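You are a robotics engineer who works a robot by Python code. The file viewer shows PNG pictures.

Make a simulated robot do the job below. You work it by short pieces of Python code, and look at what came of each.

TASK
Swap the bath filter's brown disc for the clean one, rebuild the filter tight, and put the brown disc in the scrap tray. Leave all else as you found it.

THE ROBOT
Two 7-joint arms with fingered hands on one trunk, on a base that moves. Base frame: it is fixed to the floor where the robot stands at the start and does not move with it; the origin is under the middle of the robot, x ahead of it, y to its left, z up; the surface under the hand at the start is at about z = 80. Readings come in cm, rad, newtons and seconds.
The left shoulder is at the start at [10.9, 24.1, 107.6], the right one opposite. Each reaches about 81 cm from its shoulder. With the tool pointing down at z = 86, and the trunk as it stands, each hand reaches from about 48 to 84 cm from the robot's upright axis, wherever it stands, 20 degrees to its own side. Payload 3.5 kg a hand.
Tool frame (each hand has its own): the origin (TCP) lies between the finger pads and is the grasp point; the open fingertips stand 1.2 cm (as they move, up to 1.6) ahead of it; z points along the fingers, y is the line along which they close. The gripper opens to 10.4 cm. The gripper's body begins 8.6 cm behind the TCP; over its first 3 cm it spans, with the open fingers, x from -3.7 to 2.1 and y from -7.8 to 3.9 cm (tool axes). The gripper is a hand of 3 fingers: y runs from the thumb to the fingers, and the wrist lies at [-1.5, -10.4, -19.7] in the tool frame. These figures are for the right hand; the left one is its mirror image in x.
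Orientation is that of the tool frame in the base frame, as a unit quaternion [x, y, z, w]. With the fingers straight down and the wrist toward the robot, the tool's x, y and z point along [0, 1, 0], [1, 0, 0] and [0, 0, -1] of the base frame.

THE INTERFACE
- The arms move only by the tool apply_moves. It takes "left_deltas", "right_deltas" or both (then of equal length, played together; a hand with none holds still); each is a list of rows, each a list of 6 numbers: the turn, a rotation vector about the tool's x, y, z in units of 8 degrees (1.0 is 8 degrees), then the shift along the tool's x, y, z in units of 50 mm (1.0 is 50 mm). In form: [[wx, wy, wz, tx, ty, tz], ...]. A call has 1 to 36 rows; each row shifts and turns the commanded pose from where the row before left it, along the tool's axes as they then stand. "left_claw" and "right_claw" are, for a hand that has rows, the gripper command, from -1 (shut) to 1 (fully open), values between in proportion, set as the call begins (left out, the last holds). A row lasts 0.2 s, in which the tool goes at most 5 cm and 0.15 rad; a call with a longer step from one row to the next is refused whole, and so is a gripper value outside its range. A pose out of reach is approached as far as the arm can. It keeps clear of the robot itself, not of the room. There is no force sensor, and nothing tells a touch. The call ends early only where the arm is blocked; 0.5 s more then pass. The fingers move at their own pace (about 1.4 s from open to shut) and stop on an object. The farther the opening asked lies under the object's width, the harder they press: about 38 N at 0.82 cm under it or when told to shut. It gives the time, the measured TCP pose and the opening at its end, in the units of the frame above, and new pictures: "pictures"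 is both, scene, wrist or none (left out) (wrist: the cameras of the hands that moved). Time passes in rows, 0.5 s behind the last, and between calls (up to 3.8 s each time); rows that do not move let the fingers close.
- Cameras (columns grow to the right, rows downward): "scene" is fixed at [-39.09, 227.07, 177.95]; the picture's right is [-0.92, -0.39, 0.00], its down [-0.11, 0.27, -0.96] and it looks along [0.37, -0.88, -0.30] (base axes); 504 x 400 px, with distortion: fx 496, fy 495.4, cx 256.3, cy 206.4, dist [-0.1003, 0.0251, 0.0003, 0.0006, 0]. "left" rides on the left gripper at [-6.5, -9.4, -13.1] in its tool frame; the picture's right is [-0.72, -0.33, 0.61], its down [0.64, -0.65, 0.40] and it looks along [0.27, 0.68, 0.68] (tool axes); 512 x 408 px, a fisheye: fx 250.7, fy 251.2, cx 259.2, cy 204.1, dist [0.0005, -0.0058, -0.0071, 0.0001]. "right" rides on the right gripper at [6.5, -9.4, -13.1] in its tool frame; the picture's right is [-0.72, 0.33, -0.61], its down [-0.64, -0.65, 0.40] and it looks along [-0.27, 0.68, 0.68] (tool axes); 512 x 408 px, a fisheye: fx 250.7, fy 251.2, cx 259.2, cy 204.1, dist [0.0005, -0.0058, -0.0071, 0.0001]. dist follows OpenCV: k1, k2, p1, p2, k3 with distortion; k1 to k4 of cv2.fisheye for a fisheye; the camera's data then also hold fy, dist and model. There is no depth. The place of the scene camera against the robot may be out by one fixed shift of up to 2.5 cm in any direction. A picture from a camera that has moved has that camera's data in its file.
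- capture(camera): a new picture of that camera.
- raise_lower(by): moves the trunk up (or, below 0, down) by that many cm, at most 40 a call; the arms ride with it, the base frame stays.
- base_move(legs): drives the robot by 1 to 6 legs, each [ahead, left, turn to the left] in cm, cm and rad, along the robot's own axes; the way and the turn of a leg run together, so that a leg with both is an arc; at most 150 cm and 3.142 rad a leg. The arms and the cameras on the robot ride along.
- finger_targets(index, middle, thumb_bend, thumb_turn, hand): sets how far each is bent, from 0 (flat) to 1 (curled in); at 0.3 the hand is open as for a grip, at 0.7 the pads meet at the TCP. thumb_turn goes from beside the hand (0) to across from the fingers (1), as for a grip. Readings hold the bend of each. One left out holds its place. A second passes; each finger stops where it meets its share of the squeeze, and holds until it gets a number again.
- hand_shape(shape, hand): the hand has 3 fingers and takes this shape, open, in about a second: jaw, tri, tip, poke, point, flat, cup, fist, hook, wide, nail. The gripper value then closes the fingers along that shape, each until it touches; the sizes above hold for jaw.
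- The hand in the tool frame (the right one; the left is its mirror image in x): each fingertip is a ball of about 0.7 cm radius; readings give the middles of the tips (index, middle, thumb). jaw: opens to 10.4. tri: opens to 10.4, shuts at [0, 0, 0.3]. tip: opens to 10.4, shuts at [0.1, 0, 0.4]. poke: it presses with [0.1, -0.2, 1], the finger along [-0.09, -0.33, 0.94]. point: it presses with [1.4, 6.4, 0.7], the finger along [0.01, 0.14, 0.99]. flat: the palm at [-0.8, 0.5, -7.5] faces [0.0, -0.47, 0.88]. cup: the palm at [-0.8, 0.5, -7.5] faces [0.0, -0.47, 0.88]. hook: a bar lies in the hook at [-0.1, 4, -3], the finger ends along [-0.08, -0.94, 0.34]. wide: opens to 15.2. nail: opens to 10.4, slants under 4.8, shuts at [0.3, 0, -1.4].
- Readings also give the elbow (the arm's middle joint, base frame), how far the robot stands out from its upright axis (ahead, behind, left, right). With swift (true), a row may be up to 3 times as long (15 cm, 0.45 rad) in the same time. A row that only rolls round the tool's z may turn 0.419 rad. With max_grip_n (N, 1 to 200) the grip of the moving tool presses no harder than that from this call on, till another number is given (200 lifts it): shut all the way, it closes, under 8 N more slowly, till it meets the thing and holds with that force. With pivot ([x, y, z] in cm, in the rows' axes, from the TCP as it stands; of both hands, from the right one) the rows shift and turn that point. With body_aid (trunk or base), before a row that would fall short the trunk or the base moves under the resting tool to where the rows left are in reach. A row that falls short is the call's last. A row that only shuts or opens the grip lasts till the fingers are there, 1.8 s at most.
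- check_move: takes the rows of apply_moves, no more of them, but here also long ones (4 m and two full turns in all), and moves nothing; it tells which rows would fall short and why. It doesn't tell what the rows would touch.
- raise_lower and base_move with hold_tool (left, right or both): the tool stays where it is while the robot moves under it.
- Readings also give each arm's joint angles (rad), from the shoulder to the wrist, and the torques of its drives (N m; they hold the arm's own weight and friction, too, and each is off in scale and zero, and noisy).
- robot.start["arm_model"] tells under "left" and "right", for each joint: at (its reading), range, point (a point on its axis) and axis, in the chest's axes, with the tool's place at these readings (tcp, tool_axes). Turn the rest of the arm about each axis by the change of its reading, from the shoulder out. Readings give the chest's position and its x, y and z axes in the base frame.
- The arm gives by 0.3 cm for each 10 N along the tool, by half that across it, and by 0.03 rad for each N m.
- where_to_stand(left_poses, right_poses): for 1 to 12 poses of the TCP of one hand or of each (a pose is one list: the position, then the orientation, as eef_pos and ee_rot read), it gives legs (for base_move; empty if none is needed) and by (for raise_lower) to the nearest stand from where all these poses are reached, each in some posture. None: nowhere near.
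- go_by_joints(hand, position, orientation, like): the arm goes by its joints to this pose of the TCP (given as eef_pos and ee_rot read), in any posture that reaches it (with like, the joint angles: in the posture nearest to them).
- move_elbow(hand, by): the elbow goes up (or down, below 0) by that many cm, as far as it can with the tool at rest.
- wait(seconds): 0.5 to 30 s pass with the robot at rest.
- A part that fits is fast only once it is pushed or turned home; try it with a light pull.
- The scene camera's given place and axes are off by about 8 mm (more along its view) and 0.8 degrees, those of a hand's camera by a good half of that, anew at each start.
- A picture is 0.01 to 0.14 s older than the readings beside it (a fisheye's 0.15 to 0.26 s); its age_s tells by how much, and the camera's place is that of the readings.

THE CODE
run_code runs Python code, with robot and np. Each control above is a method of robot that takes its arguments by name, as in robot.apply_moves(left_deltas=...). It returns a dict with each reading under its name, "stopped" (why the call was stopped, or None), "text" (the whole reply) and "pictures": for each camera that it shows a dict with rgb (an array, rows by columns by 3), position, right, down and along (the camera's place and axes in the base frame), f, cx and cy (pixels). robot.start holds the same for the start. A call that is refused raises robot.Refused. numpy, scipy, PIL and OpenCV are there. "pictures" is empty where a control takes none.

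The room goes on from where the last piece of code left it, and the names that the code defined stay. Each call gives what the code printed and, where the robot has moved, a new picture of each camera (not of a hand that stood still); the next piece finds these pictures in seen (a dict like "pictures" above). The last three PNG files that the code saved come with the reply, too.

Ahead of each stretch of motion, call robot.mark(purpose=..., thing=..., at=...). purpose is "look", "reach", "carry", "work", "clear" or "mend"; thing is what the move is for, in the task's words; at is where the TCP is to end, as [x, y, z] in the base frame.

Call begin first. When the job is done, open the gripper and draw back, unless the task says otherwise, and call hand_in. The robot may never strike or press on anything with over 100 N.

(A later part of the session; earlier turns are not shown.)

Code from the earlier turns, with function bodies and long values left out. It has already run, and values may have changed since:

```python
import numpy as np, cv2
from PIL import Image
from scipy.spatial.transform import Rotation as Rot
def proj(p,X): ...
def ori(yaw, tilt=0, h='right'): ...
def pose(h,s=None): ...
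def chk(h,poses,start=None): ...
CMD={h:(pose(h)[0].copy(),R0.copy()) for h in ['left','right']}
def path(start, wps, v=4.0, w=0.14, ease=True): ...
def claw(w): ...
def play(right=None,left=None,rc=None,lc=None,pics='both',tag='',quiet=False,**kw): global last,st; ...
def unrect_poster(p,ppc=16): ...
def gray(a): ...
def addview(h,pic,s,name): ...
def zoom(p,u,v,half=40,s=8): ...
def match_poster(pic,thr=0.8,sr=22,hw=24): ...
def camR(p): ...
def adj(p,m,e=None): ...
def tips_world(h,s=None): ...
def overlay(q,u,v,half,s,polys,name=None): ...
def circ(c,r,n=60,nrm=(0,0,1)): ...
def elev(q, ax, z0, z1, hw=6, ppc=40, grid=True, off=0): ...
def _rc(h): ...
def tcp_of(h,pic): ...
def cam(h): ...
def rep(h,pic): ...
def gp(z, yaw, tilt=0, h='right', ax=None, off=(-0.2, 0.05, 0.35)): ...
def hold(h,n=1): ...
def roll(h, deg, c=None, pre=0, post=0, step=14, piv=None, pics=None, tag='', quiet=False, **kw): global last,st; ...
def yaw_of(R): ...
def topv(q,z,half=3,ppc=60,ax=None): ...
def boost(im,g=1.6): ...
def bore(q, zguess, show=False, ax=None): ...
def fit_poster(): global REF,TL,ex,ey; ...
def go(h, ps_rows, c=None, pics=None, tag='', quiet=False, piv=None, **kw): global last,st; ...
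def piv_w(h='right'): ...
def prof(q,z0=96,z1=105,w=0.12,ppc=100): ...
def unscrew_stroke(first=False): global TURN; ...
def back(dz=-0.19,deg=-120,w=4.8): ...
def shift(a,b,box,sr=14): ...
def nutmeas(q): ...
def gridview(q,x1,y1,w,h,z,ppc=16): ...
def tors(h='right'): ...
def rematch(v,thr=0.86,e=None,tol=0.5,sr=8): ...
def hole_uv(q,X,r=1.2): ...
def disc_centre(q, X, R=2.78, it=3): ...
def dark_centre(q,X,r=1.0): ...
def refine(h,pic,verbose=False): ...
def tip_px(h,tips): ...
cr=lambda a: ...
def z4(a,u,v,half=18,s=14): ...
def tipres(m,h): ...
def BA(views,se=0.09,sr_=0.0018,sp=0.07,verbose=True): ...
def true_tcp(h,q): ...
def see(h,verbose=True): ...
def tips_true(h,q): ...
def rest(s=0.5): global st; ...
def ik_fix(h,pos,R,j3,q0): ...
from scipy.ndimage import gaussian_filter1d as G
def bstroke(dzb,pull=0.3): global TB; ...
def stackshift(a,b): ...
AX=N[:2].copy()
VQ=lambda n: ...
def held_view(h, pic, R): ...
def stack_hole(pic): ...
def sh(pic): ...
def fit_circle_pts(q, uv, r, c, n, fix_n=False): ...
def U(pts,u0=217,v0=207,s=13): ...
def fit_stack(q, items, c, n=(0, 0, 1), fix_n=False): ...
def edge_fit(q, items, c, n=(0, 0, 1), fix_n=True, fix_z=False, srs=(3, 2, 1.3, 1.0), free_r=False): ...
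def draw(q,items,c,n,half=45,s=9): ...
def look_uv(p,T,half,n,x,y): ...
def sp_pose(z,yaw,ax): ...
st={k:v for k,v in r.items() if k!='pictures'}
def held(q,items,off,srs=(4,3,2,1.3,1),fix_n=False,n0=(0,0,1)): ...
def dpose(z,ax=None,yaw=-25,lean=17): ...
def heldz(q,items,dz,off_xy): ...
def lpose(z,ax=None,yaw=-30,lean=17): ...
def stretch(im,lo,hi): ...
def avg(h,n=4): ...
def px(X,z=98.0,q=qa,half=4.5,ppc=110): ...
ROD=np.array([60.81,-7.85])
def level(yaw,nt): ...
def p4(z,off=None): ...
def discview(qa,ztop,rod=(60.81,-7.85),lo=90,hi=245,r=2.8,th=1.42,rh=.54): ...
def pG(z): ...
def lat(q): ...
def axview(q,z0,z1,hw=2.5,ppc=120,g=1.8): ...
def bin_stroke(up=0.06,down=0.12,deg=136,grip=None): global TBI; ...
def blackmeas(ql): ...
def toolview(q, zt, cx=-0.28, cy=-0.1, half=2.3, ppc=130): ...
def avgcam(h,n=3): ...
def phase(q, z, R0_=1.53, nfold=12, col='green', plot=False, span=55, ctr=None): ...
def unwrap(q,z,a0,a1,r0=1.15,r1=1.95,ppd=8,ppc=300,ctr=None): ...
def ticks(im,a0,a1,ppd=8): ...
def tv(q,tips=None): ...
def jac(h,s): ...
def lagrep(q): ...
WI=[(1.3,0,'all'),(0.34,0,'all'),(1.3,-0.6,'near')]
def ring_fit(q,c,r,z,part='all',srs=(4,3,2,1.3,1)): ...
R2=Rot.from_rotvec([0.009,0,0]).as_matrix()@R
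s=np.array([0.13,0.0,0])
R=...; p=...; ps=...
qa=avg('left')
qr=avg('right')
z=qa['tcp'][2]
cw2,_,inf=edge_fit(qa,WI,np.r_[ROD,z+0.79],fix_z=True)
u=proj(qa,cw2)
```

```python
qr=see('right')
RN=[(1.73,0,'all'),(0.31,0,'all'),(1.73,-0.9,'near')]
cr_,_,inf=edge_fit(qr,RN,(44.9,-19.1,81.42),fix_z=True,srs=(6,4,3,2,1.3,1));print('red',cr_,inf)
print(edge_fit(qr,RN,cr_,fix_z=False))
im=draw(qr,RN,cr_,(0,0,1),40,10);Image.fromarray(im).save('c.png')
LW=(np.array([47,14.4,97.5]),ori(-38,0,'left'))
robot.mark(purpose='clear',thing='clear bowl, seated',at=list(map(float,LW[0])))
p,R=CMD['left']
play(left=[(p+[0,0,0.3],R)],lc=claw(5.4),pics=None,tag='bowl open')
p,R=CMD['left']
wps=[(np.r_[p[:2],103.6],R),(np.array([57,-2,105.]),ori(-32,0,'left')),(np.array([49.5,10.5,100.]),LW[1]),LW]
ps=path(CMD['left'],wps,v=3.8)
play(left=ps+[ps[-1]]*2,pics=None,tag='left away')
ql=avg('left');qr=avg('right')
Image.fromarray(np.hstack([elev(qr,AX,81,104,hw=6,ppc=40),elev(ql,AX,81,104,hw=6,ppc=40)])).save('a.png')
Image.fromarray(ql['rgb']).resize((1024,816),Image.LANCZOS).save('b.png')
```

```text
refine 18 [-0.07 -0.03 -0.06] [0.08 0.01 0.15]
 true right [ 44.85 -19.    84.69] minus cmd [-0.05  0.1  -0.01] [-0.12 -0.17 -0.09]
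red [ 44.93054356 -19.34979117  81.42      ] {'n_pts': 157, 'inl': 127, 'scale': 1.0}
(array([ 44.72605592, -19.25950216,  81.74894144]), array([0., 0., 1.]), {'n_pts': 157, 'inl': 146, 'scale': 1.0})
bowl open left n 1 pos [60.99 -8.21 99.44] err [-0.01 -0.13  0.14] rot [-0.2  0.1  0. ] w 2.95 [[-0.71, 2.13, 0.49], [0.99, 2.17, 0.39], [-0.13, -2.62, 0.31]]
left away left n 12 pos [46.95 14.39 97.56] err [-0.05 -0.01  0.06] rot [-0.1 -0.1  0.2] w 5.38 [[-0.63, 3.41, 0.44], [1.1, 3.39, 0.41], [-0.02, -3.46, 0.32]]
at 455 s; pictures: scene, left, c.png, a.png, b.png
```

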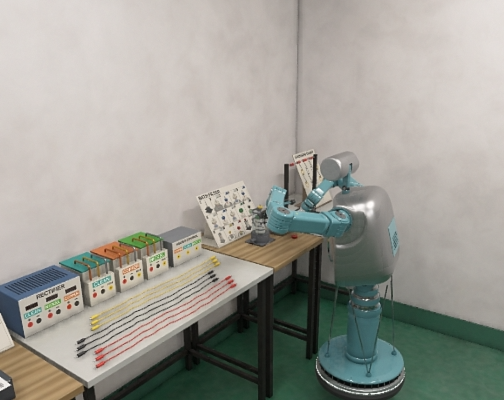

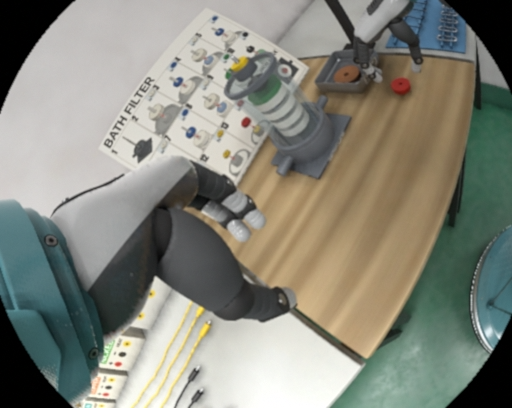

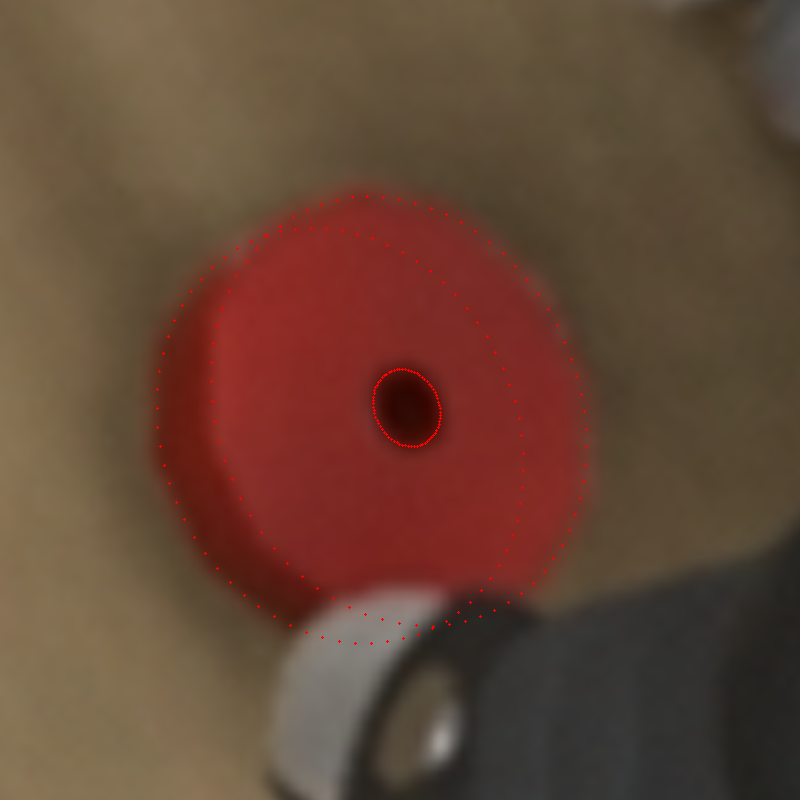

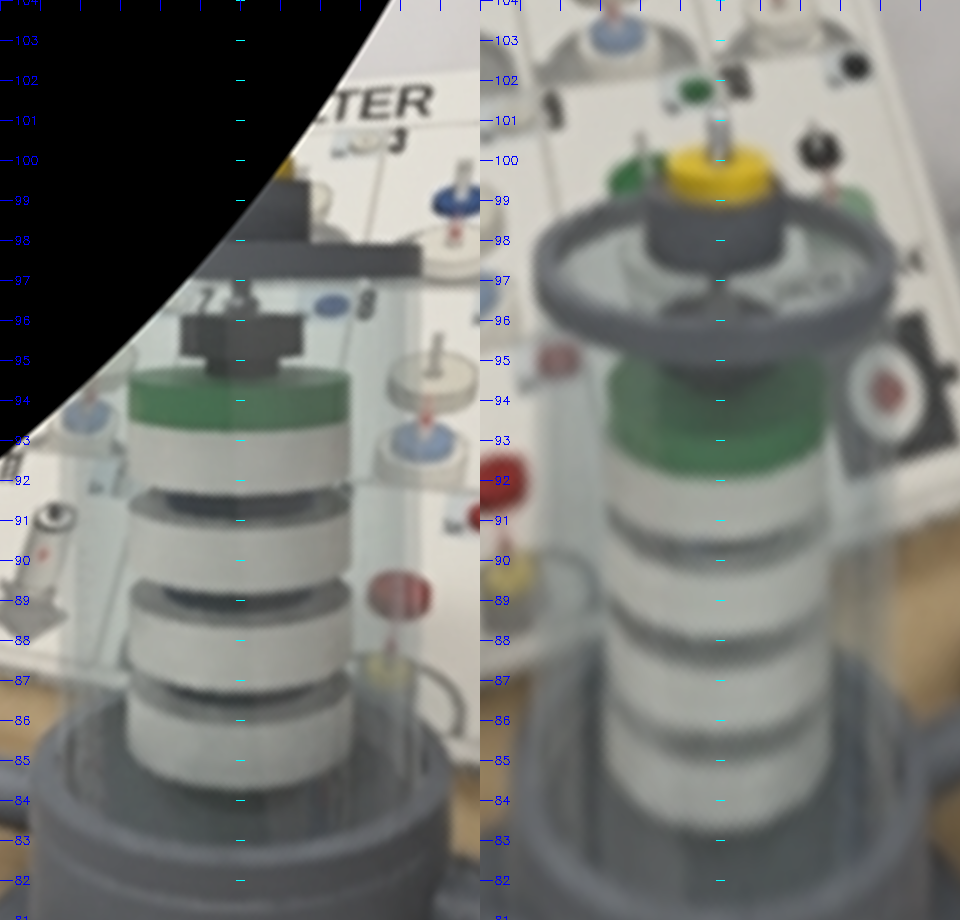

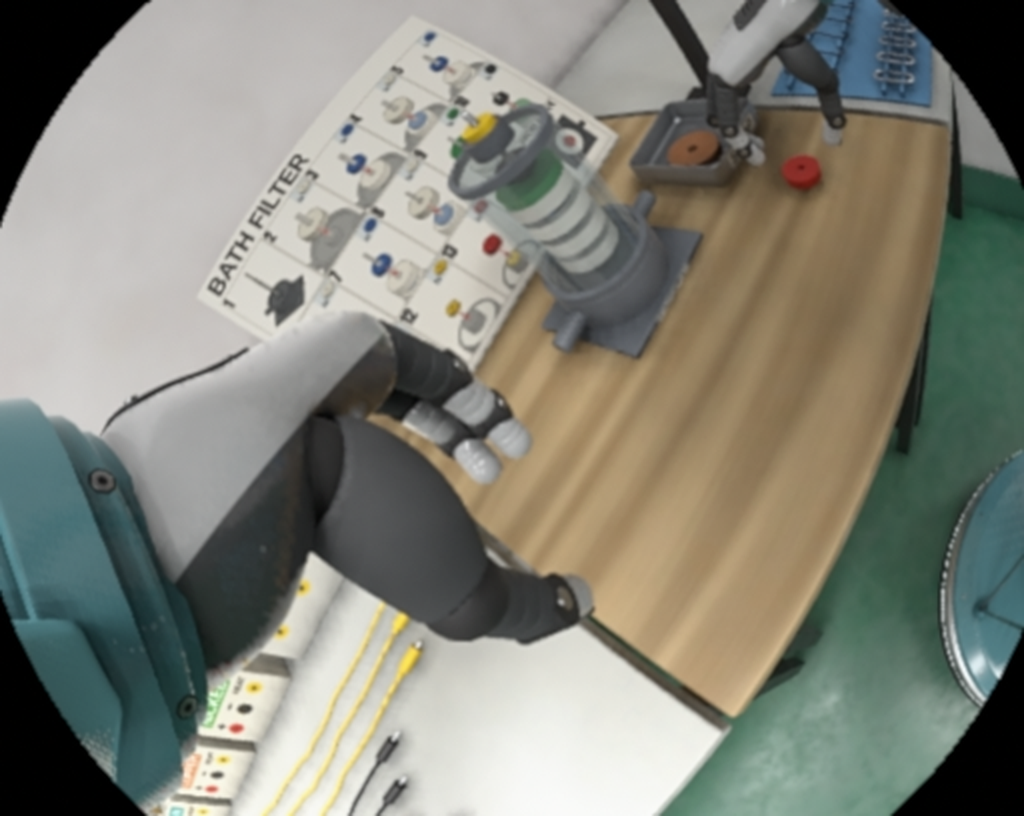

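```python
p,R=CMD['right']
pg=np.r_[44.88,-19.33,0]-R@np.array([-0.27,-0.03,0])-np.array([-0.03,0.08,0]);pg[2]=81.42
robot.mark(purpose='reach',thing='red nut',at=list(map(float,pg)))
ps=[(pg+[0,0,dz],R) for dz in (2.4,1.2,0.4,0)]
play(right=ps+[ps[-1]],pics=None,tag='red down');print(tors())
qr=see('right')
RN=[(1.75,0,'all'),(0.32,0,'all'),(1.75,-0.9,'near')]
c,n,inf=edge_fit(qr,RN,cr_,fix_z=True);print(c,inf,'tool',qr['R'].T@(c-qr['tcp']))
Image.fromarray(draw(qr,RN,c,n,60,7)).save('a.png')
```

```text
red down right n 5 pos [ 44.84 -19.16  81.42] err [-0.05 -0.02  0.  ] rot [-0.1 -0.2 -0.2] w 5.21 [[0.71, 3.31, 0.37], [-1.08, 3.23, 0.43], [-0.03, -3.35, 0.25]]
[9.38, 0.2, 4.72, -0.07, -0.89, -0.25, 0.19]
refine 17 [-0.    0.05 -0.  ] [ 0.04 -0.02  0.16]
 true right [ 44.87 -19.13  81.39] minus cmd [-0.02  0.01 -0.03] [-0.16 -0.05 -0.13]
[ 44.92444952 -19.33729194  81.42      ] {'n_pts': 161, 'inl': 143, 'scale': 1.0} tool [-0.21611851  0.01381247 -0.02909781]
at 456 s; pictures: scene, right, a.png
```

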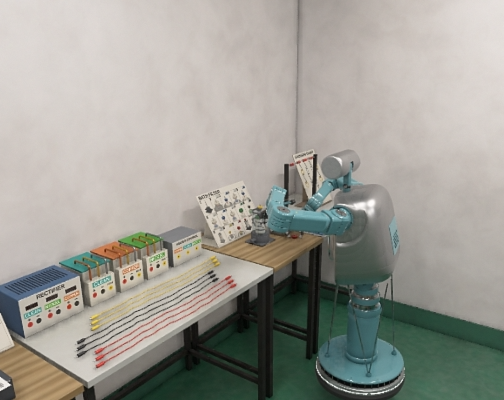

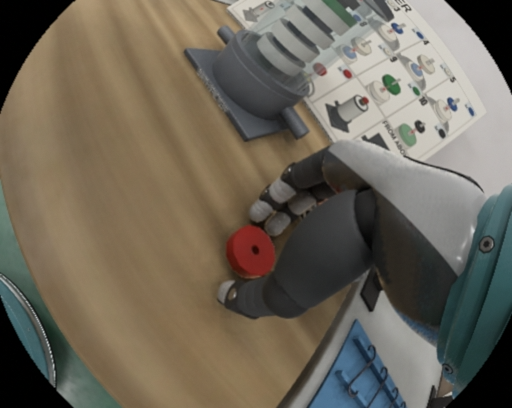

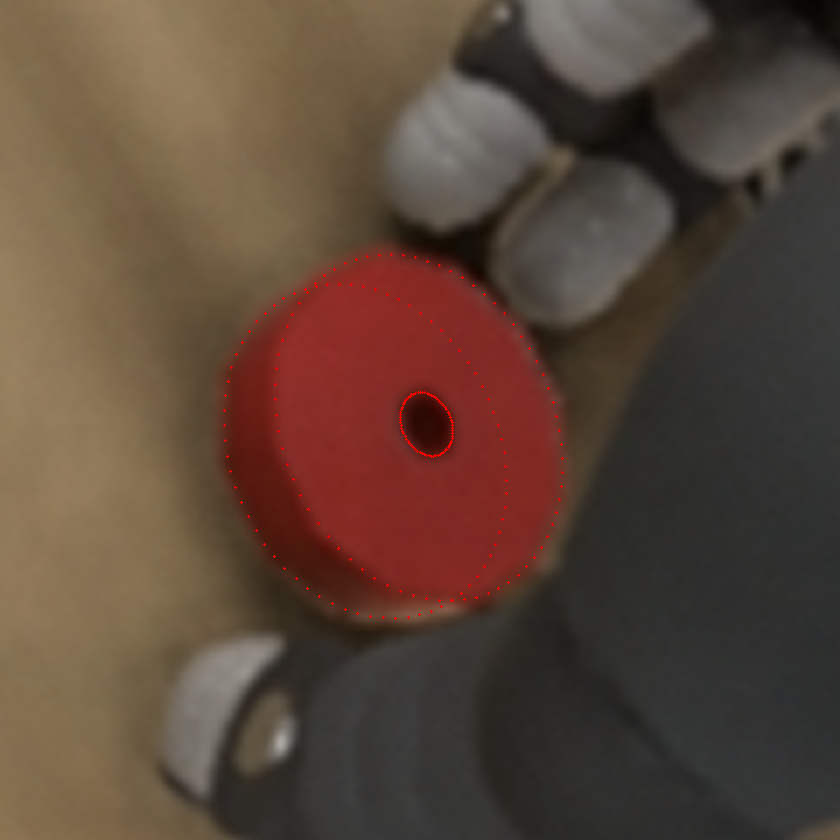

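```python
play(right=hold('right',1),rc=-1,pics=None,tag='red close',max_grip_n=18)
p,R=CMD['right']
robot.mark(purpose='carry',thing='red nut, onto the rod',at=[60.7,-7.75,101.9])
R38=ori(38)
offR_=np.array([-0.27,-0.07,0])
pT=np.r_[60.77,-7.92,103.15]-R38@offR_
wps=[(p+[0,0,3],R),(np.array([48.5,-16.5,97.]),ori(22)),(np.array([55.5,-11,104.]),ori(33)),(pT+[-1,-.5,.7],R38),(pT,R38)]
print(chk('right',wps+[(pT-[0,0,1.8],R38)],CMD['right'])['text'])
ps=path(CMD['right'],wps,v=3.5,w=.12)
play(right=ps+[ps[-1]]*2,pics=None,tag='red over');print(tors())
qr=avg('right');ql=avg('left');print(qr['tcp'],qr['tcp']-CMD['right'][0])
c,n,ct=held(qr,RN,(-0.25,-0.1,-0.03))
c,ct=heldz(qr,RN,0.03,c[:2])
print(lat(ql),lat(qr))
Image.fromarray(np.hstack([axview(ql,97.5,106,g=1.0),axview(qr,97.5,106,g=1.2)])).save('a.png')
```

```text
red close right n 1 pos [ 44.85 -19.17  81.4 ] err [-0.04 -0.03 -0.02] rot [-0.1 -0.1 -0.2] w 2.8 [[0.62, 2.11, 0.38], [-1.07, 2.18, 0.37], [0.1, -2.22, 0.35]]
every row is in reach
right fingertips at the last pose, as now bent (base frame): [[61.9, -6.0, 100.9], [63.0, -7.3, 100.9], [58.8, -9.0, 101.0]]
red over right n 13 pos [ 60.44  -7.8  103.23] err [-0.22 -0.14  0.08] rot [ 0.1 -0.1  0. ] w 2.79 [[0.64, 1.94, 0.37], [-1.07, 2.18, 0.37], [0.04, -2.13, 0.28]]
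[16.31, 0.58, 5.88, -1.58, -0.31, -0.64, 0.23]
[ 60.57038401  -7.62029775 103.20967755] [-0.08854814  0.04384304  0.05967755]
 held [ 60.65  -7.86 103.3 ] tool [-0.24 -0.09 -0.09] n [0.002 0.009 1.   ] {'n_pts': 137, 'inl': 121, 'scale': 1.0}
 heldz [ 60.7   -7.86 103.24] tool [-0.26 -0.05 -0.03] {'n_pts': 134, 'inl': 121, 'scale': 1.0}
[-0.66661155 -0.74540528] [ 0.04677357 -0.99890552]
at 460 s; pictures: scene, right, a.png
```

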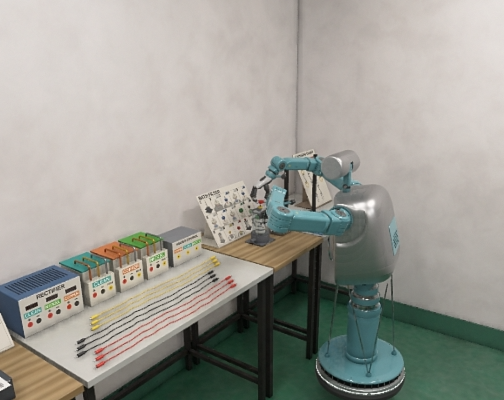

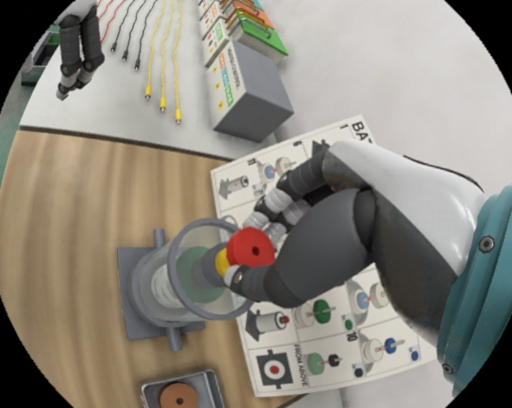

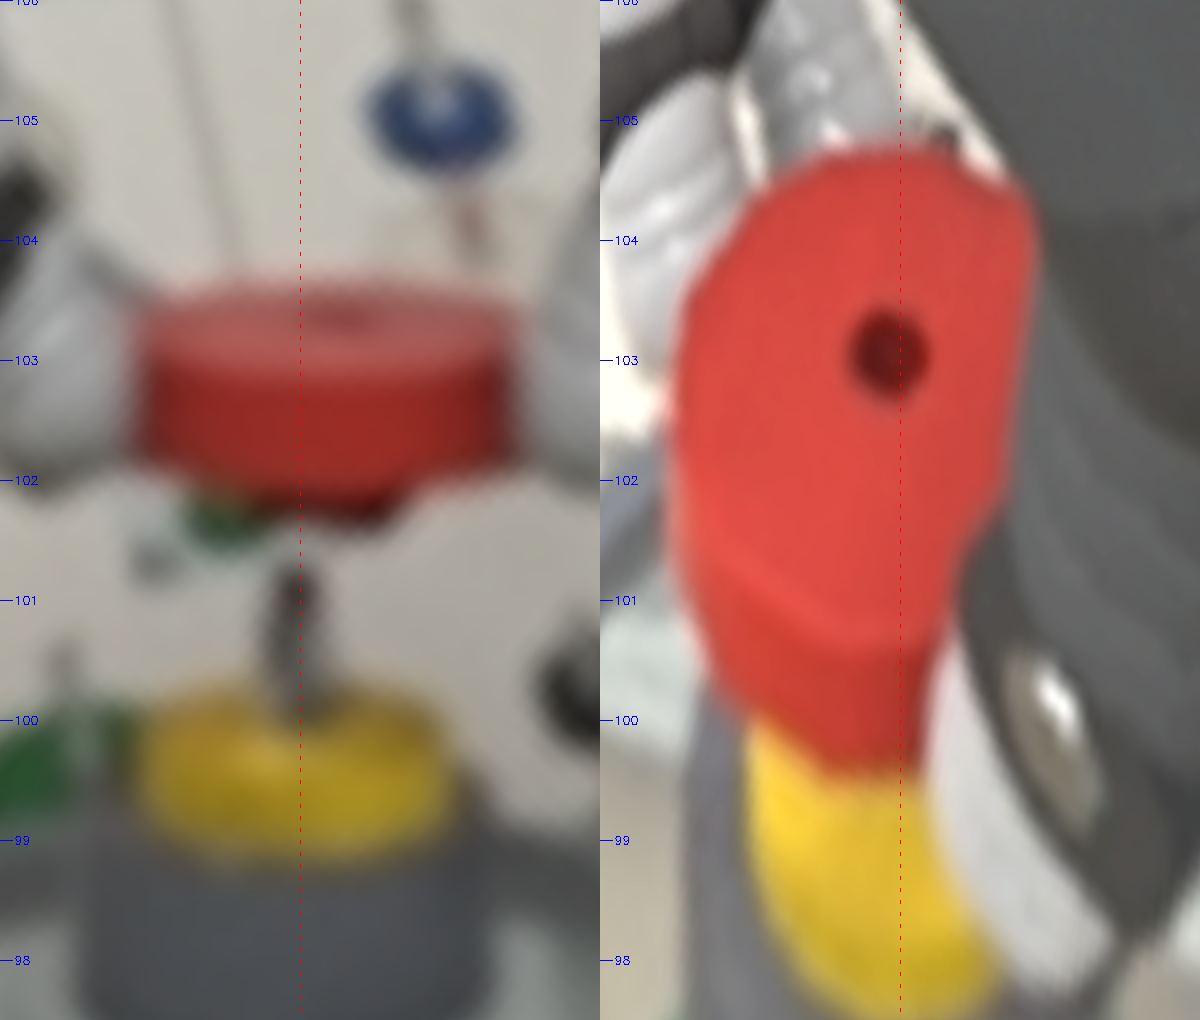

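```python
p,R=CMD['right'];s=np.array([0.33,-0.07,0])
ps=[(p+s*0.7+[0,0,-0.08],R),(p+s+[0,0,-0.22],R)]
play(right=ps+[ps[-1]]*2,pics=None,tag='red align');print(tors())
qr=avg('right');ql=avg('left');print(qr['tcp'],qr['tcp']-CMD['right'][0])
c,ct=heldz(qr,RN,0.03,AX)
print(edge_fit(qr,[(1.3,-0.6,'near')],np.r_[AX,100.0],fix_z=True))
Image.fromarray(np.hstack([axview(ql,97.5,105,g=1.0),axview(qr,97.5,105,g=1.2)])).save('a.png')
```

```text
red align right n 4 pos [ 60.87  -7.85 102.84] err [-0.12 -0.12 -0.09] rot [ 0.2 -0.1 -0.1] w 2.74 [[0.64, 1.94, 0.37], [-1.07, 2.18, 0.37], [-0.08, -2.21, 0.3]]
[15.63, -0.51, 6.22, -1.57, -0.2, -0.58, 0.23]
[ 60.95773681  -7.72232045 102.89673577] [-0.03119534  0.01182035 -0.03326423]
 heldz [ 61.12  -8.01 102.93] tool [-0.33 -0.05 -0.03] {'n_pts': 130, 'inl': 119, 'scale': 1.0}
(array([ 60.95116005,  -7.99039098, 100.        ]), array([0., 0., 1.]), {'n_pts': 28, 'inl': 28, 'scale': 1.0})
at 461 s; pictures: scene, right, a.png
```

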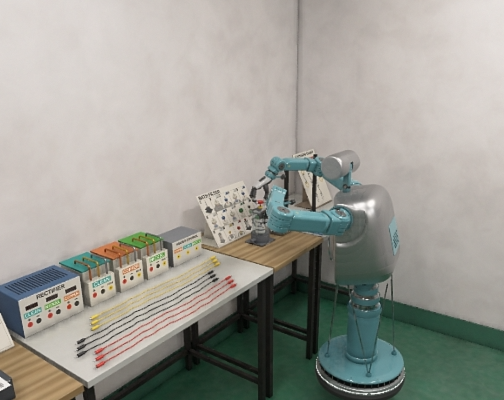

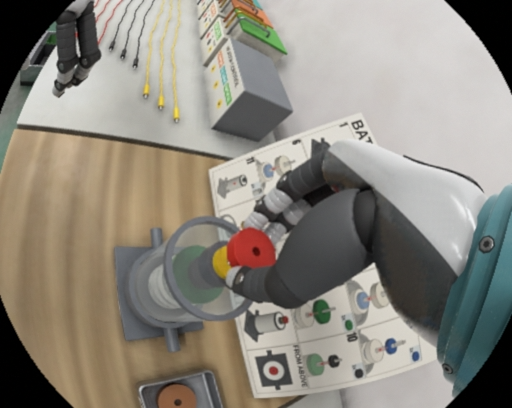

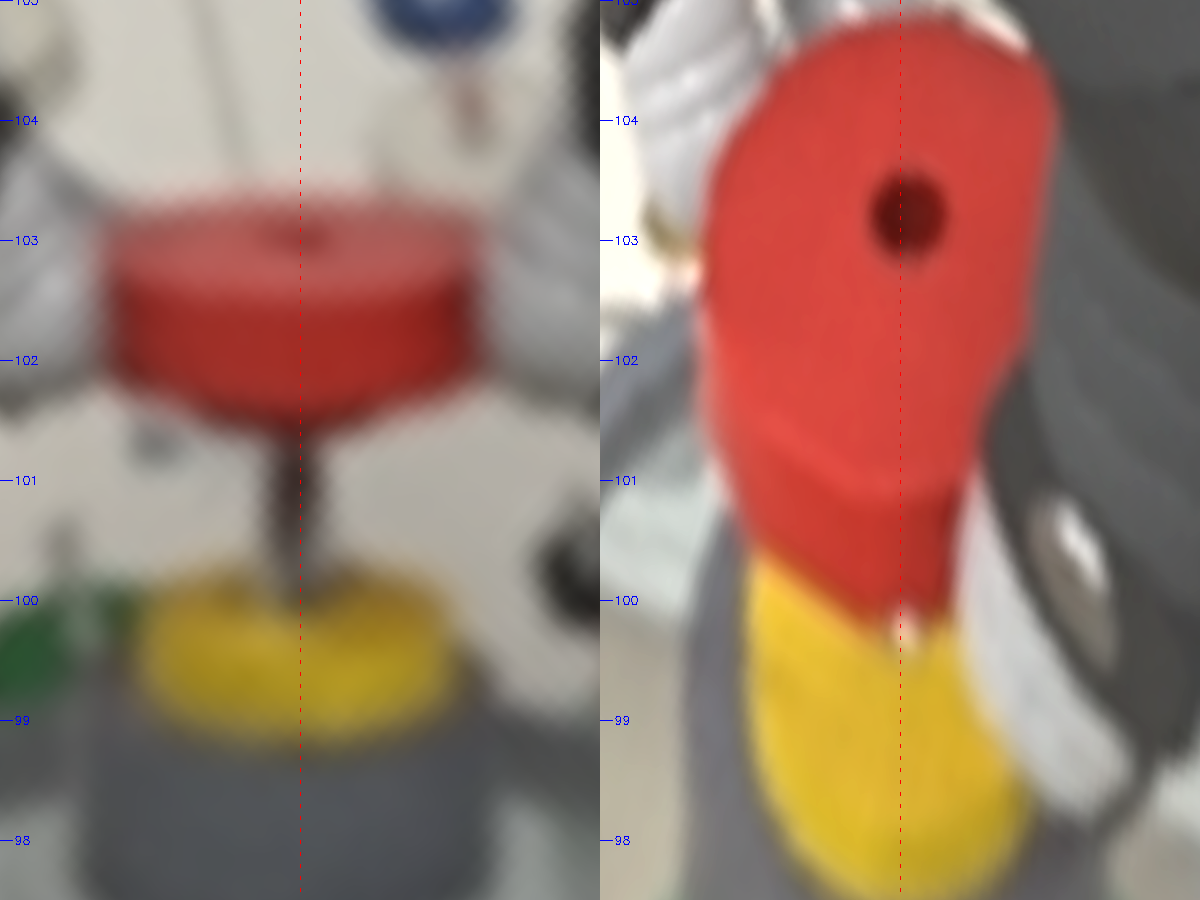

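```python
p,R=CMD['right']
ps=[(p+[0,0,-dz],R) for dz in (0.15,0.3,0.45,0.6)]
play(right=ps+[ps[-1]]*1,pics=None,tag='red on tip');print(tors())
if tors()[0]>14.6:
    p,R=CMD['right']
    ps=[(p+[0,0,-dz],R) for dz in (0.2,0.4,0.55)]
    play(right=ps+[ps[-1]]*2,pics=None,tag='red on thread');print(tors())
qr=avg('right');ql=avg('left');print(qr['tcp'],qr['tcp']-CMD['right'][0])
c,ct=heldz(qr,RN,0.03,AX)
Image.fromarray(np.hstack([axview(ql,97.5,105,g=1.0),axview(qr,97.5,105,g=1.2)])).save('a.png')
```

```text
red on tip right n 5 pos [ 61.01  -7.84 102.3 ] err [ 0.02 -0.11 -0.03] rot [ 0.1 -0.1 -0.1] w 2.74 [[0.64, 1.94, 0.37], [-1.1, 2.03, 0.39], [0.18, -2.17, 0.29]]
[15.6, 0.07, 6.09, -2.22, -0.34, -0.64, 0.08]
red on thread right n 5 pos [ 60.84  -7.76 101.77] err [-0.15 -0.03 -0.01] rot [ 0.2 -0.1 -0.1] w 2.72 [[0.64, 1.94, 0.37], [-1.09, 2.0, 0.24], [0.18, -2.17, 0.29]]
[15.35, 0.71, 5.74, -2.04, -0.71, -0.72, 0.13]
[ 60.98152715  -7.68056628 101.75650653] [-0.00740501  0.05357451 -0.02349347]
 heldz [ 61.06  -7.94 101.79] tool [-0.25 -0.09 -0.03] {'n_pts': 132, 'inl': 109, 'scale': 1.0}
at 464 s; pictures: scene, right, a.png
```

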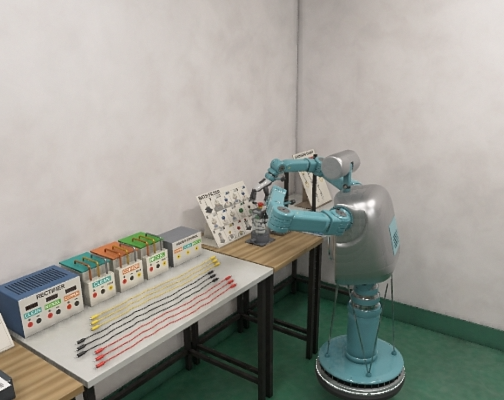

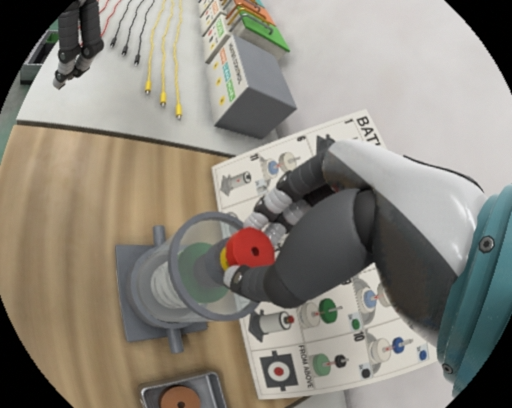

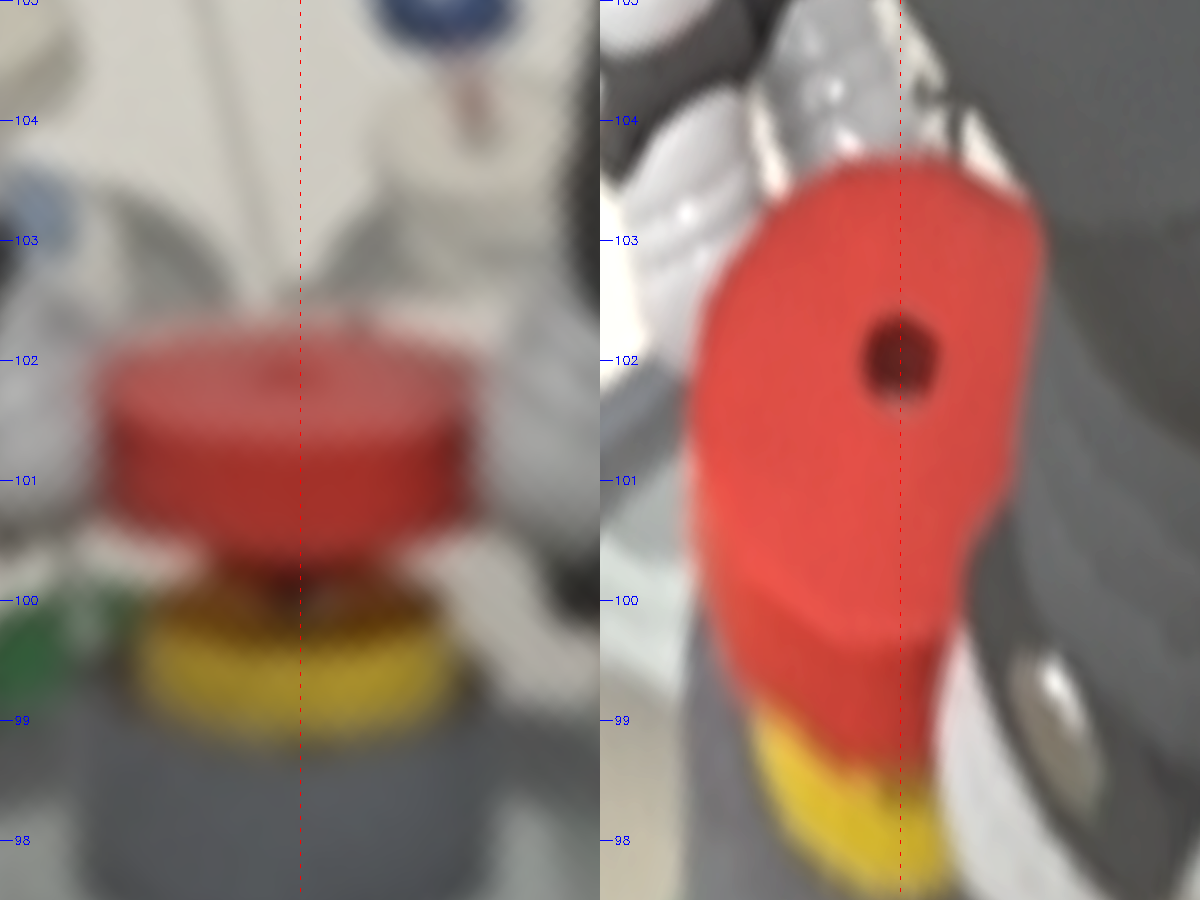

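```python
def redmeas(ql):
    rgb=elev(ql,AX,97,104,2,100,grid=False).astype(float);z=104-(np.arange(700)+.5)/100
    red=rgb[...,0]-rgb[...,1];yel=rgb[...,1]-rgb[...,2]
    a=red[:,170:230].mean(1);m=(z>101.4)&(z<103);top=z[m][np.argmax(G(a,8,order=1)[m])]
    b=yel[:,170:230].mean(1);m=(z>98.3)&(z<99.3);yb=z[m][np.argmin(G(b,8,order=1)[m])]
    return float(round(top,2)),float(round(yb,2)),float(round(top-yb,2))
print(redmeas(ql))
OFF=np.array([-0.25,-0.07,0.35]);print(piv_w())
robot.mark(purpose='work',thing='red nut, screw it down',at=[60.9,-7.94,101.4])
go('right',[('d',(-0.06,0.01,-0.17)),('w',1)],tag='red press');print(tors())
go('right',[('r',(-59,20)),('d',(-0.08,0.01,-0.03)),('r',(-59,20)),('w',1)],tag='red in 1');TRI=118
print(tors())
ql=refine('left',avgcam('left'));print(redmeas(ql));qr=see('right')
Image.fromarray(np.hstack([axview(ql,97.5,104,g=1.0),axview(qr,97.5,104,g=1.2)])).save('a.png')
```

```text
(102.26, 98.9, 3.35)
[ 61.08768677  -7.97423978 101.43      ]
red press right yaw 37.8 pos [ 60.83  -7.76 101.75] err [-0.1  -0.04  0.14] rot [ 0.3 -0.3 -0.2] w 2.72 [[0.64, 1.94, 0.37], [-1.09, 2.0, 0.24], [0.18, -2.17, 0.29]]
[13.48, -0.09, 4.81, -1.61, -0.24, -0.44, 0.15]
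red in 1 right yaw -79.8 pos [ 61.25  -7.83 101.76] err [0.04 0.15 0.18] rot [0.  0.  0.2] w 2.69 [[0.54, 1.85, 0.38], [-1.13, 1.99, 0.4], [-0.05, -2.24, 0.27]]
[14.98, 4.38, 1.33, -1.78, -0.58, 0.54, 0.14]
(102.26, 98.92, 3.34)
refine 27 [ 0.03 -0.09  0.07] [-0.07  0.06 -0.01]
 true right [ 61.26  -8.02 101.76] minus cmd [ 0.06 -0.04  0.18] [ 0.03 -0.02  0.12]
at 466 s; pictures: scene, right, a.png
```

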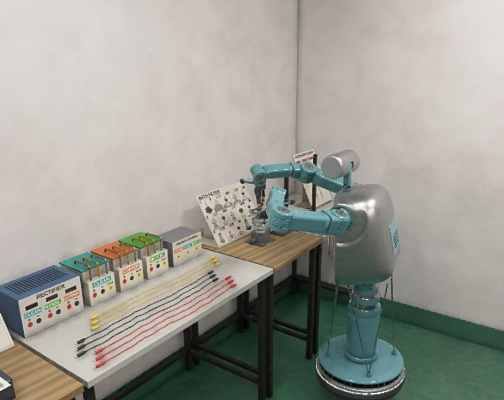

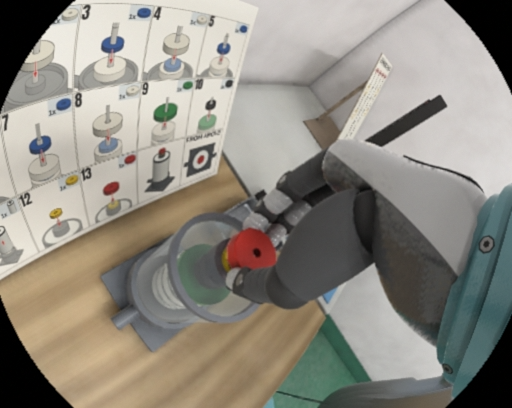

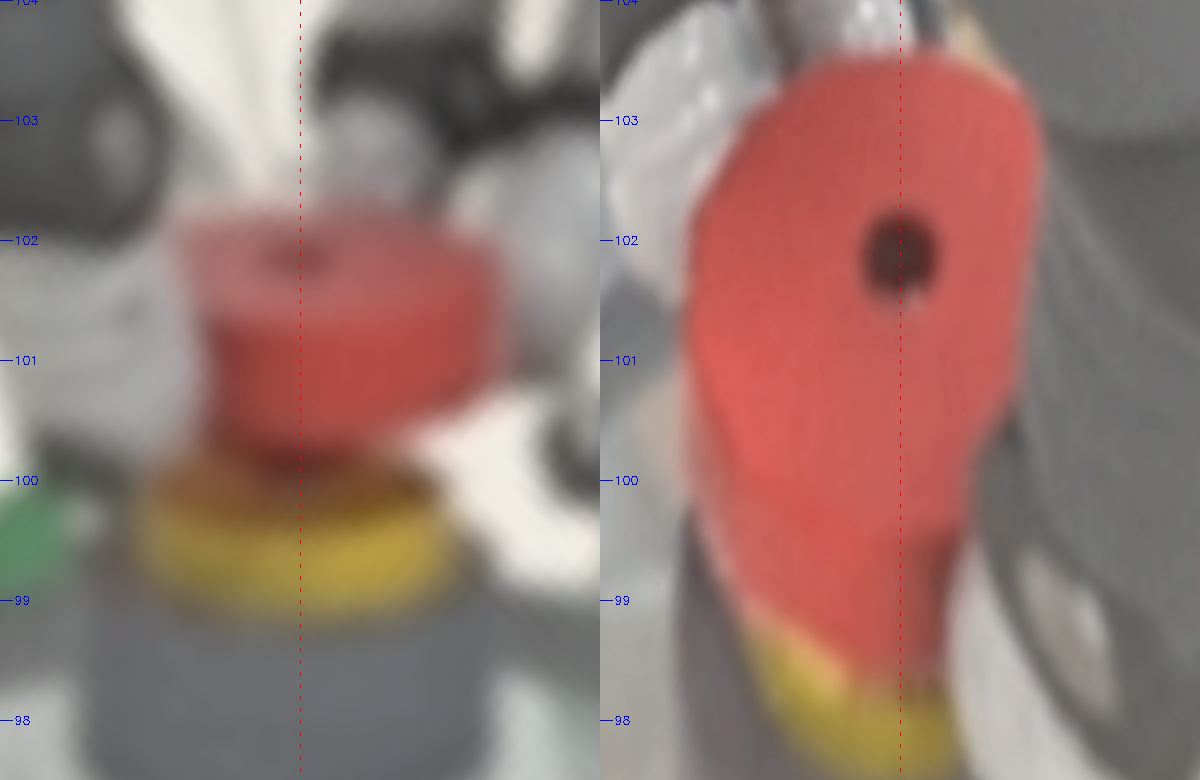

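```python
RIN=[]
def rin_stroke(up=0.07,down=0.105,deg=118):
    global TRI
    go('right',[('w',1),('z',up),('r',(deg,23))],c=claw(4.8),tag='back',quiet=True)
    go('right',[('w',1),('z',-down),('r',(-deg,22))],c=-1,tag='red in');TRI+=deg
    ql=refine('left',avgcam('left',2),False);RIN.append(ql);m=redmeas(ql);print('  ',TRI,m,tors(),st['clock'])
    tx=st['right_fingertips'][2][0]
    ok=-0.3<tx<0.5 and st['right_width']>2.25
    return m,ok
m,ok=rin_stroke(up=0.24)
for i in range(3):
    if ok: m,ok=rin_stroke()
qr=see('right')
Image.fromarray(np.hstack([axview(RIN[-1],97.5,104,g=1.0),axview(qr,97.5,104,g=1.2)])).save('a.png')
```

```text
red in right yaw -80.1 pos [ 61.35  -8.08 101.61] err [ 0.14 -0.1  -0.11] rot [ 0.   0.  -0.1] w 2.74 [[0.59, 1.84, 0.41], [-1.09, 1.99, 0.27], [0.1, -2.29, 0.26]]
   236 (102.22, 98.9, 3.31) [17.66, 3.48, 2.24, -1.89, -0.71, 0.65, 0.16] 472.6
red in right yaw -80.2 pos [ 61.21  -7.92 101.75] err [0.   0.06 0.07] rot [ 0.1  0.1 -0.2] w 2.58 [[0.7, 1.88, 0.37], [-1.02, 1.96, 0.43], [0.13, -2.35, 0.31]]
   354 (102.18, 98.92, 3.26) [17.05, 4.53, 1.56, -1.98, -0.88, 0.86, 0.06] 479.0
red in right yaw -80.1 pos [ 61.17  -8.01 101.6 ] err [-0.04 -0.03 -0.04] rot [ 0.1  0.  -0.1] w 2.75 [[0.57, 1.81, 0.46], [-1.07, 1.95, 0.32], [0.05, -2.26, 0.27]]
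   472 (102.16, 98.9, 3.25) [15.58, 4.33, 1.6, -2.21, -0.65, 0.76, 0.14] 485.0
red in right yaw -80.4 pos [ 61.23  -7.9  101.6 ] err [ 0.02  0.08 -0.01] rot [ 0.2  0.  -0.4] w 2.55 [[0.54, 1.84, 0.42], [-1.07, 1.98, 0.44], [0.01, -2.27, 0.29]]
   590 (102.12, 98.92, 3.19) [15.44, 4.32, 1.43, -2.33, -1.14, 0.43, 0.21] 491.5
refine 27 [-0.06  0.02  0.17] [-0.11 -0.03  0.42]
 true right [ 61.22  -8.02 101.69] minus cmd [ 0.01 -0.04  0.08] [-0.01  0.01  0.08]
at 491 s; pictures: scene, a.png
```

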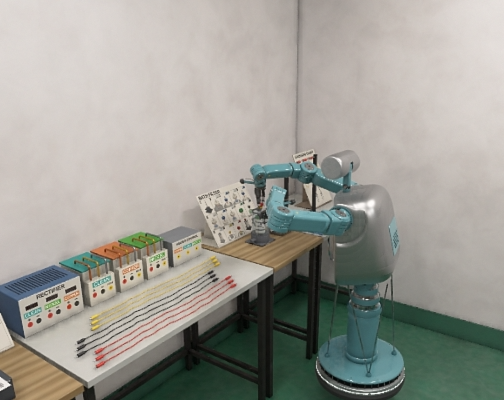

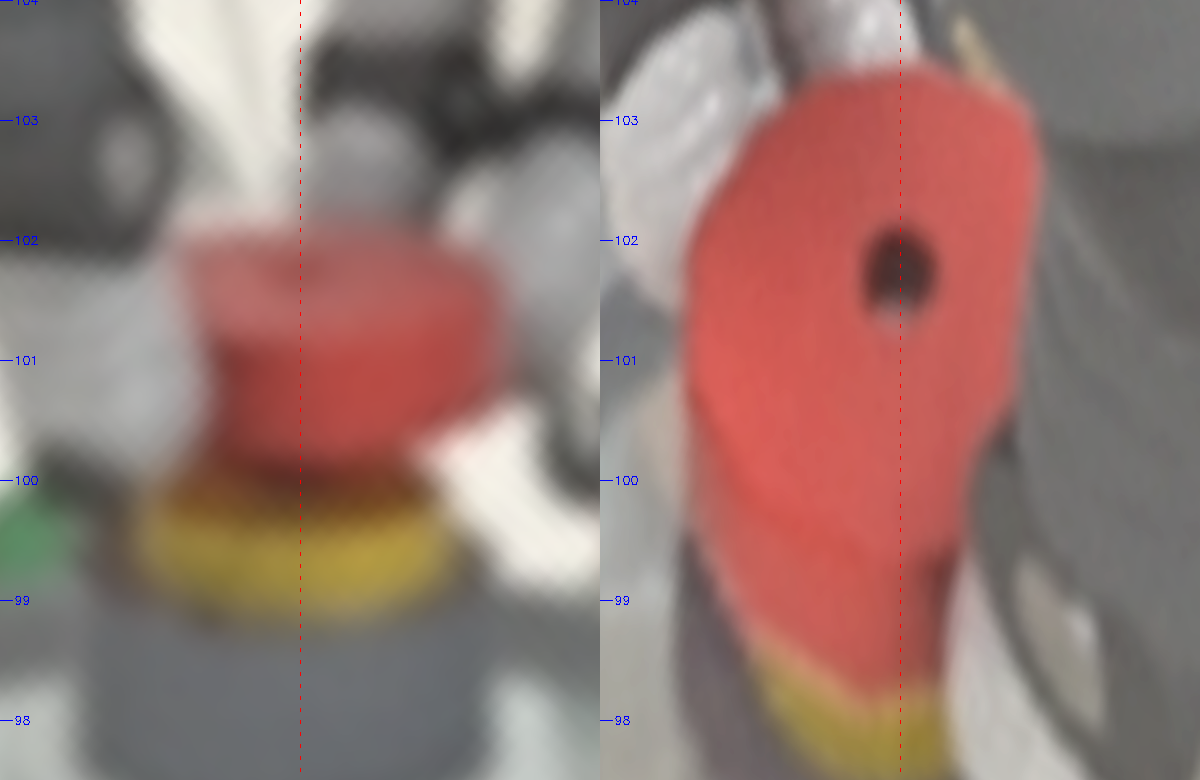

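```python
for i in range(6):
    if ok: m,ok=rin_stroke()
qr=see('right')
Image.fromarray(np.hstack([axview(RIN[-1],97.5,104,g=1.0),axview(qr,97.5,104,g=1.2)])).save('a.png')
```

```text
red in right yaw -80.2 pos [ 61.13  -8.02 101.48] err [-0.08 -0.04 -0.09] rot [-0.1 -0.2 -0.2] w 2.67 [[0.77, 1.99, 0.36], [-1.24, 1.99, 0.29], [0.03, -2.28, 0.32]]
   708 (102.08, 98.9, 3.18) [17.27, 5.73, 1.22, -2.71, -1.73, 0.95, 0.26] 498.2
red in right yaw -80.2 pos [ 61.12  -8.1  101.54] err [-0.09 -0.12  0.  ] rot [ 0.1  0.4 -0.2] w 2.72 [[0.59, 2.03, 0.42], [-1.17, 1.92, 0.44], [-0.02, -2.31, 0.25]]
   826 (102.04, 98.92, 3.11) [17.9, 4.27, 2.38, -2.32, -1.47, -0.26, 0.31] 504.5
red in right yaw -80.4 pos [ 61.22  -7.96 101.45] err [ 0.01  0.02 -0.05] rot [ 0.2  0.1 -0.4] w 2.83 [[0.64, 1.9, 0.36], [-1.11, 2.01, 0.31], [0.05, -2.27, 0.26]]
   944 (102.0, 98.9, 3.1) [15.54, 4.33, 1.46, -2.17, -0.99, 0.66, 0.22] 511.1
red in right yaw -80.5 pos [ 61.17  -8.05 101.64] err [-0.04 -0.07  0.17] rot [ 0.1 -0.1 -0.5] w 2.68 [[0.65, 1.94, 0.42], [-1.19, 1.82, 0.45], [0.13, -2.41, 0.31]]
   1062 (102.0, 98.9, 3.1) [16.5, 2.38, 3.14, -1.75, 0.07, 0.54, 0.08] 517.4
red in right yaw -80.1 pos [ 61.19  -8.09 101.53] err [-0.02 -0.11  0.1 ] rot [ 0.1  0.2 -0.1] w 2.66 [[0.55, 1.88, 0.51], [-1.22, 1.93, 0.4], [-0.1, -2.45, 0.31]]
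   1180 (101.96, 98.92, 3.04) [16.96, 3.2, 2.43, -2.05, -1.03, 0.08, 0.19] 523.9
red in right yaw -80.2 pos [ 61.19  -7.97 101.44] err [-0.02  0.01  0.04] rot [ 0.2  0.2 -0.2] w 2.68 [[0.7, 1.81, 0.33], [-1.08, 2.08, 0.39], [0.07, -2.3, 0.31]]
   1298 (101.92, 98.92, 3.0) [17.5, 4.24, 2.09, -1.91, -1.08, 0.41, 0.13] 530.2
refine 27 [ 0.02 -0.01  0.  ] [ 0.04 -0.06  0.02]
 true right [ 61.24  -8.05 101.46] minus cmd [ 0.04 -0.07  0.06] [ 0.15  0.22 -0.17]
at 530 s; pictures: scene, a.png
```

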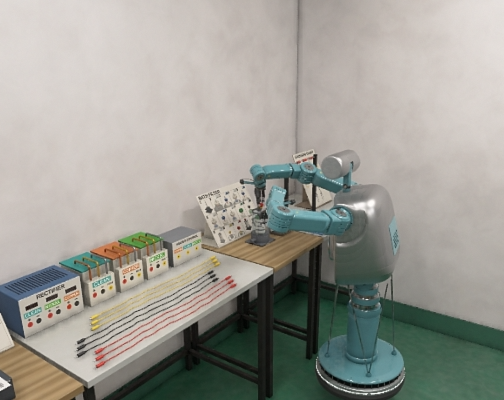

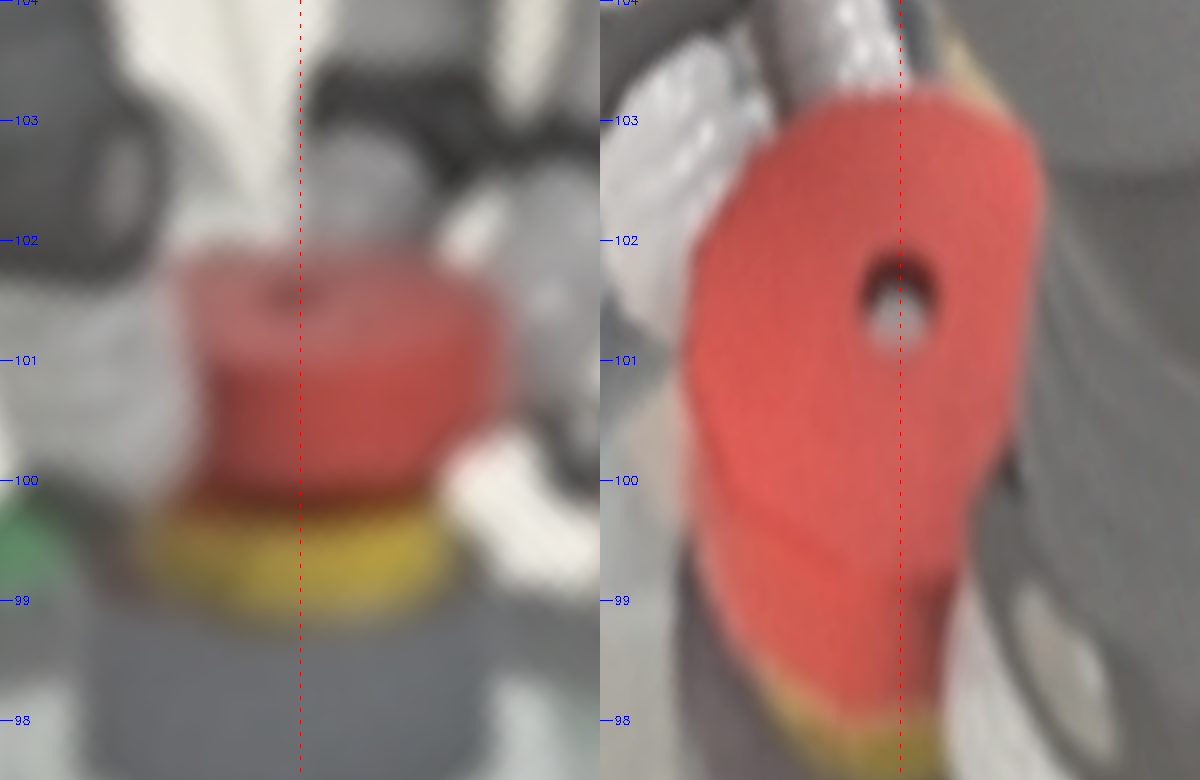

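```python
def seg_stroke(steps,grip,up=0.05,down=0.08):
    global TRI
    deg=sum(steps)
    go('right',[('w',1),('z',up),('r',(deg,23))],c=claw(4.8),tag='back',quiet=True)
    out=[]
    for i,dg in enumerate(steps):
        if i==0: go('right',[('w',1),('z',-down),('r',(-dg,15)),('w',1)],c=-1,tag='tighten',max_grip_n=grip)
        else: go('right',[('r',(-dg,15)),('w',1)],tag='tighten')
        TRI+=dg;q=refine('right',avgcam('right',2),False);out.append(q);print('  ',TRI,end='');lagrep(q)
        if st['right_fingertips'][2][0]<-0.25 or st['right_width']<2.15: return out,True
    return out,False
RS,hit=seg_stroke([58,30,30],24)
print(hit,redmeas(refine('left',avgcam('left'),False)))
Image.fromarray(np.hstack([toolview(q,-0.1,cx=0.1,cy=-0.2,half=2.5,ppc=100) for q in RS])).save('a.png')
```

```text
tighten right yaw -20.0 pos [ 61.06  -7.91 101.36] err [-0.04 -0.17 -0.01] rot [ 0.2 -0.   0. ] w 2.72 [[0.68, 2.0, 0.26], [-1.26, 2.02, 0.48], [0.04, -2.17, 0.3]]
   1356   lag [ 0.13 -0.07 -0.01] shift [-0.02 -0.03 -0.05]
tighten right yaw -49.9 pos [ 61.17  -7.98 101.37] err [-0.01 -0.13  0.  ] rot [0.2 0.2 0.1] w 2.64 [[0.67, 1.92, 0.3], [-1.07, 1.91, 0.46], [0.0, -2.33, 0.27]]
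   1386   lag [ 0.17  0.04 -0.06] shift [-0.01 -0.01 -0.06]
tighten right yaw -80.0 pos [ 61.2   -8.08 101.43] err [-0.01 -0.1   0.06] rot [ 0.1  0.1 -0. ] w 2.6 [[0.61, 2.0, 0.35], [-1.19, 1.88, 0.38], [0.02, -2.16, 0.28]]
   1416   lag [ 0.08  0.13 -0.07] shift [-0.01  0.   -0.05]
False (101.9, 98.92, 2.98)
at 538 s; pictures: scene, a.png
```

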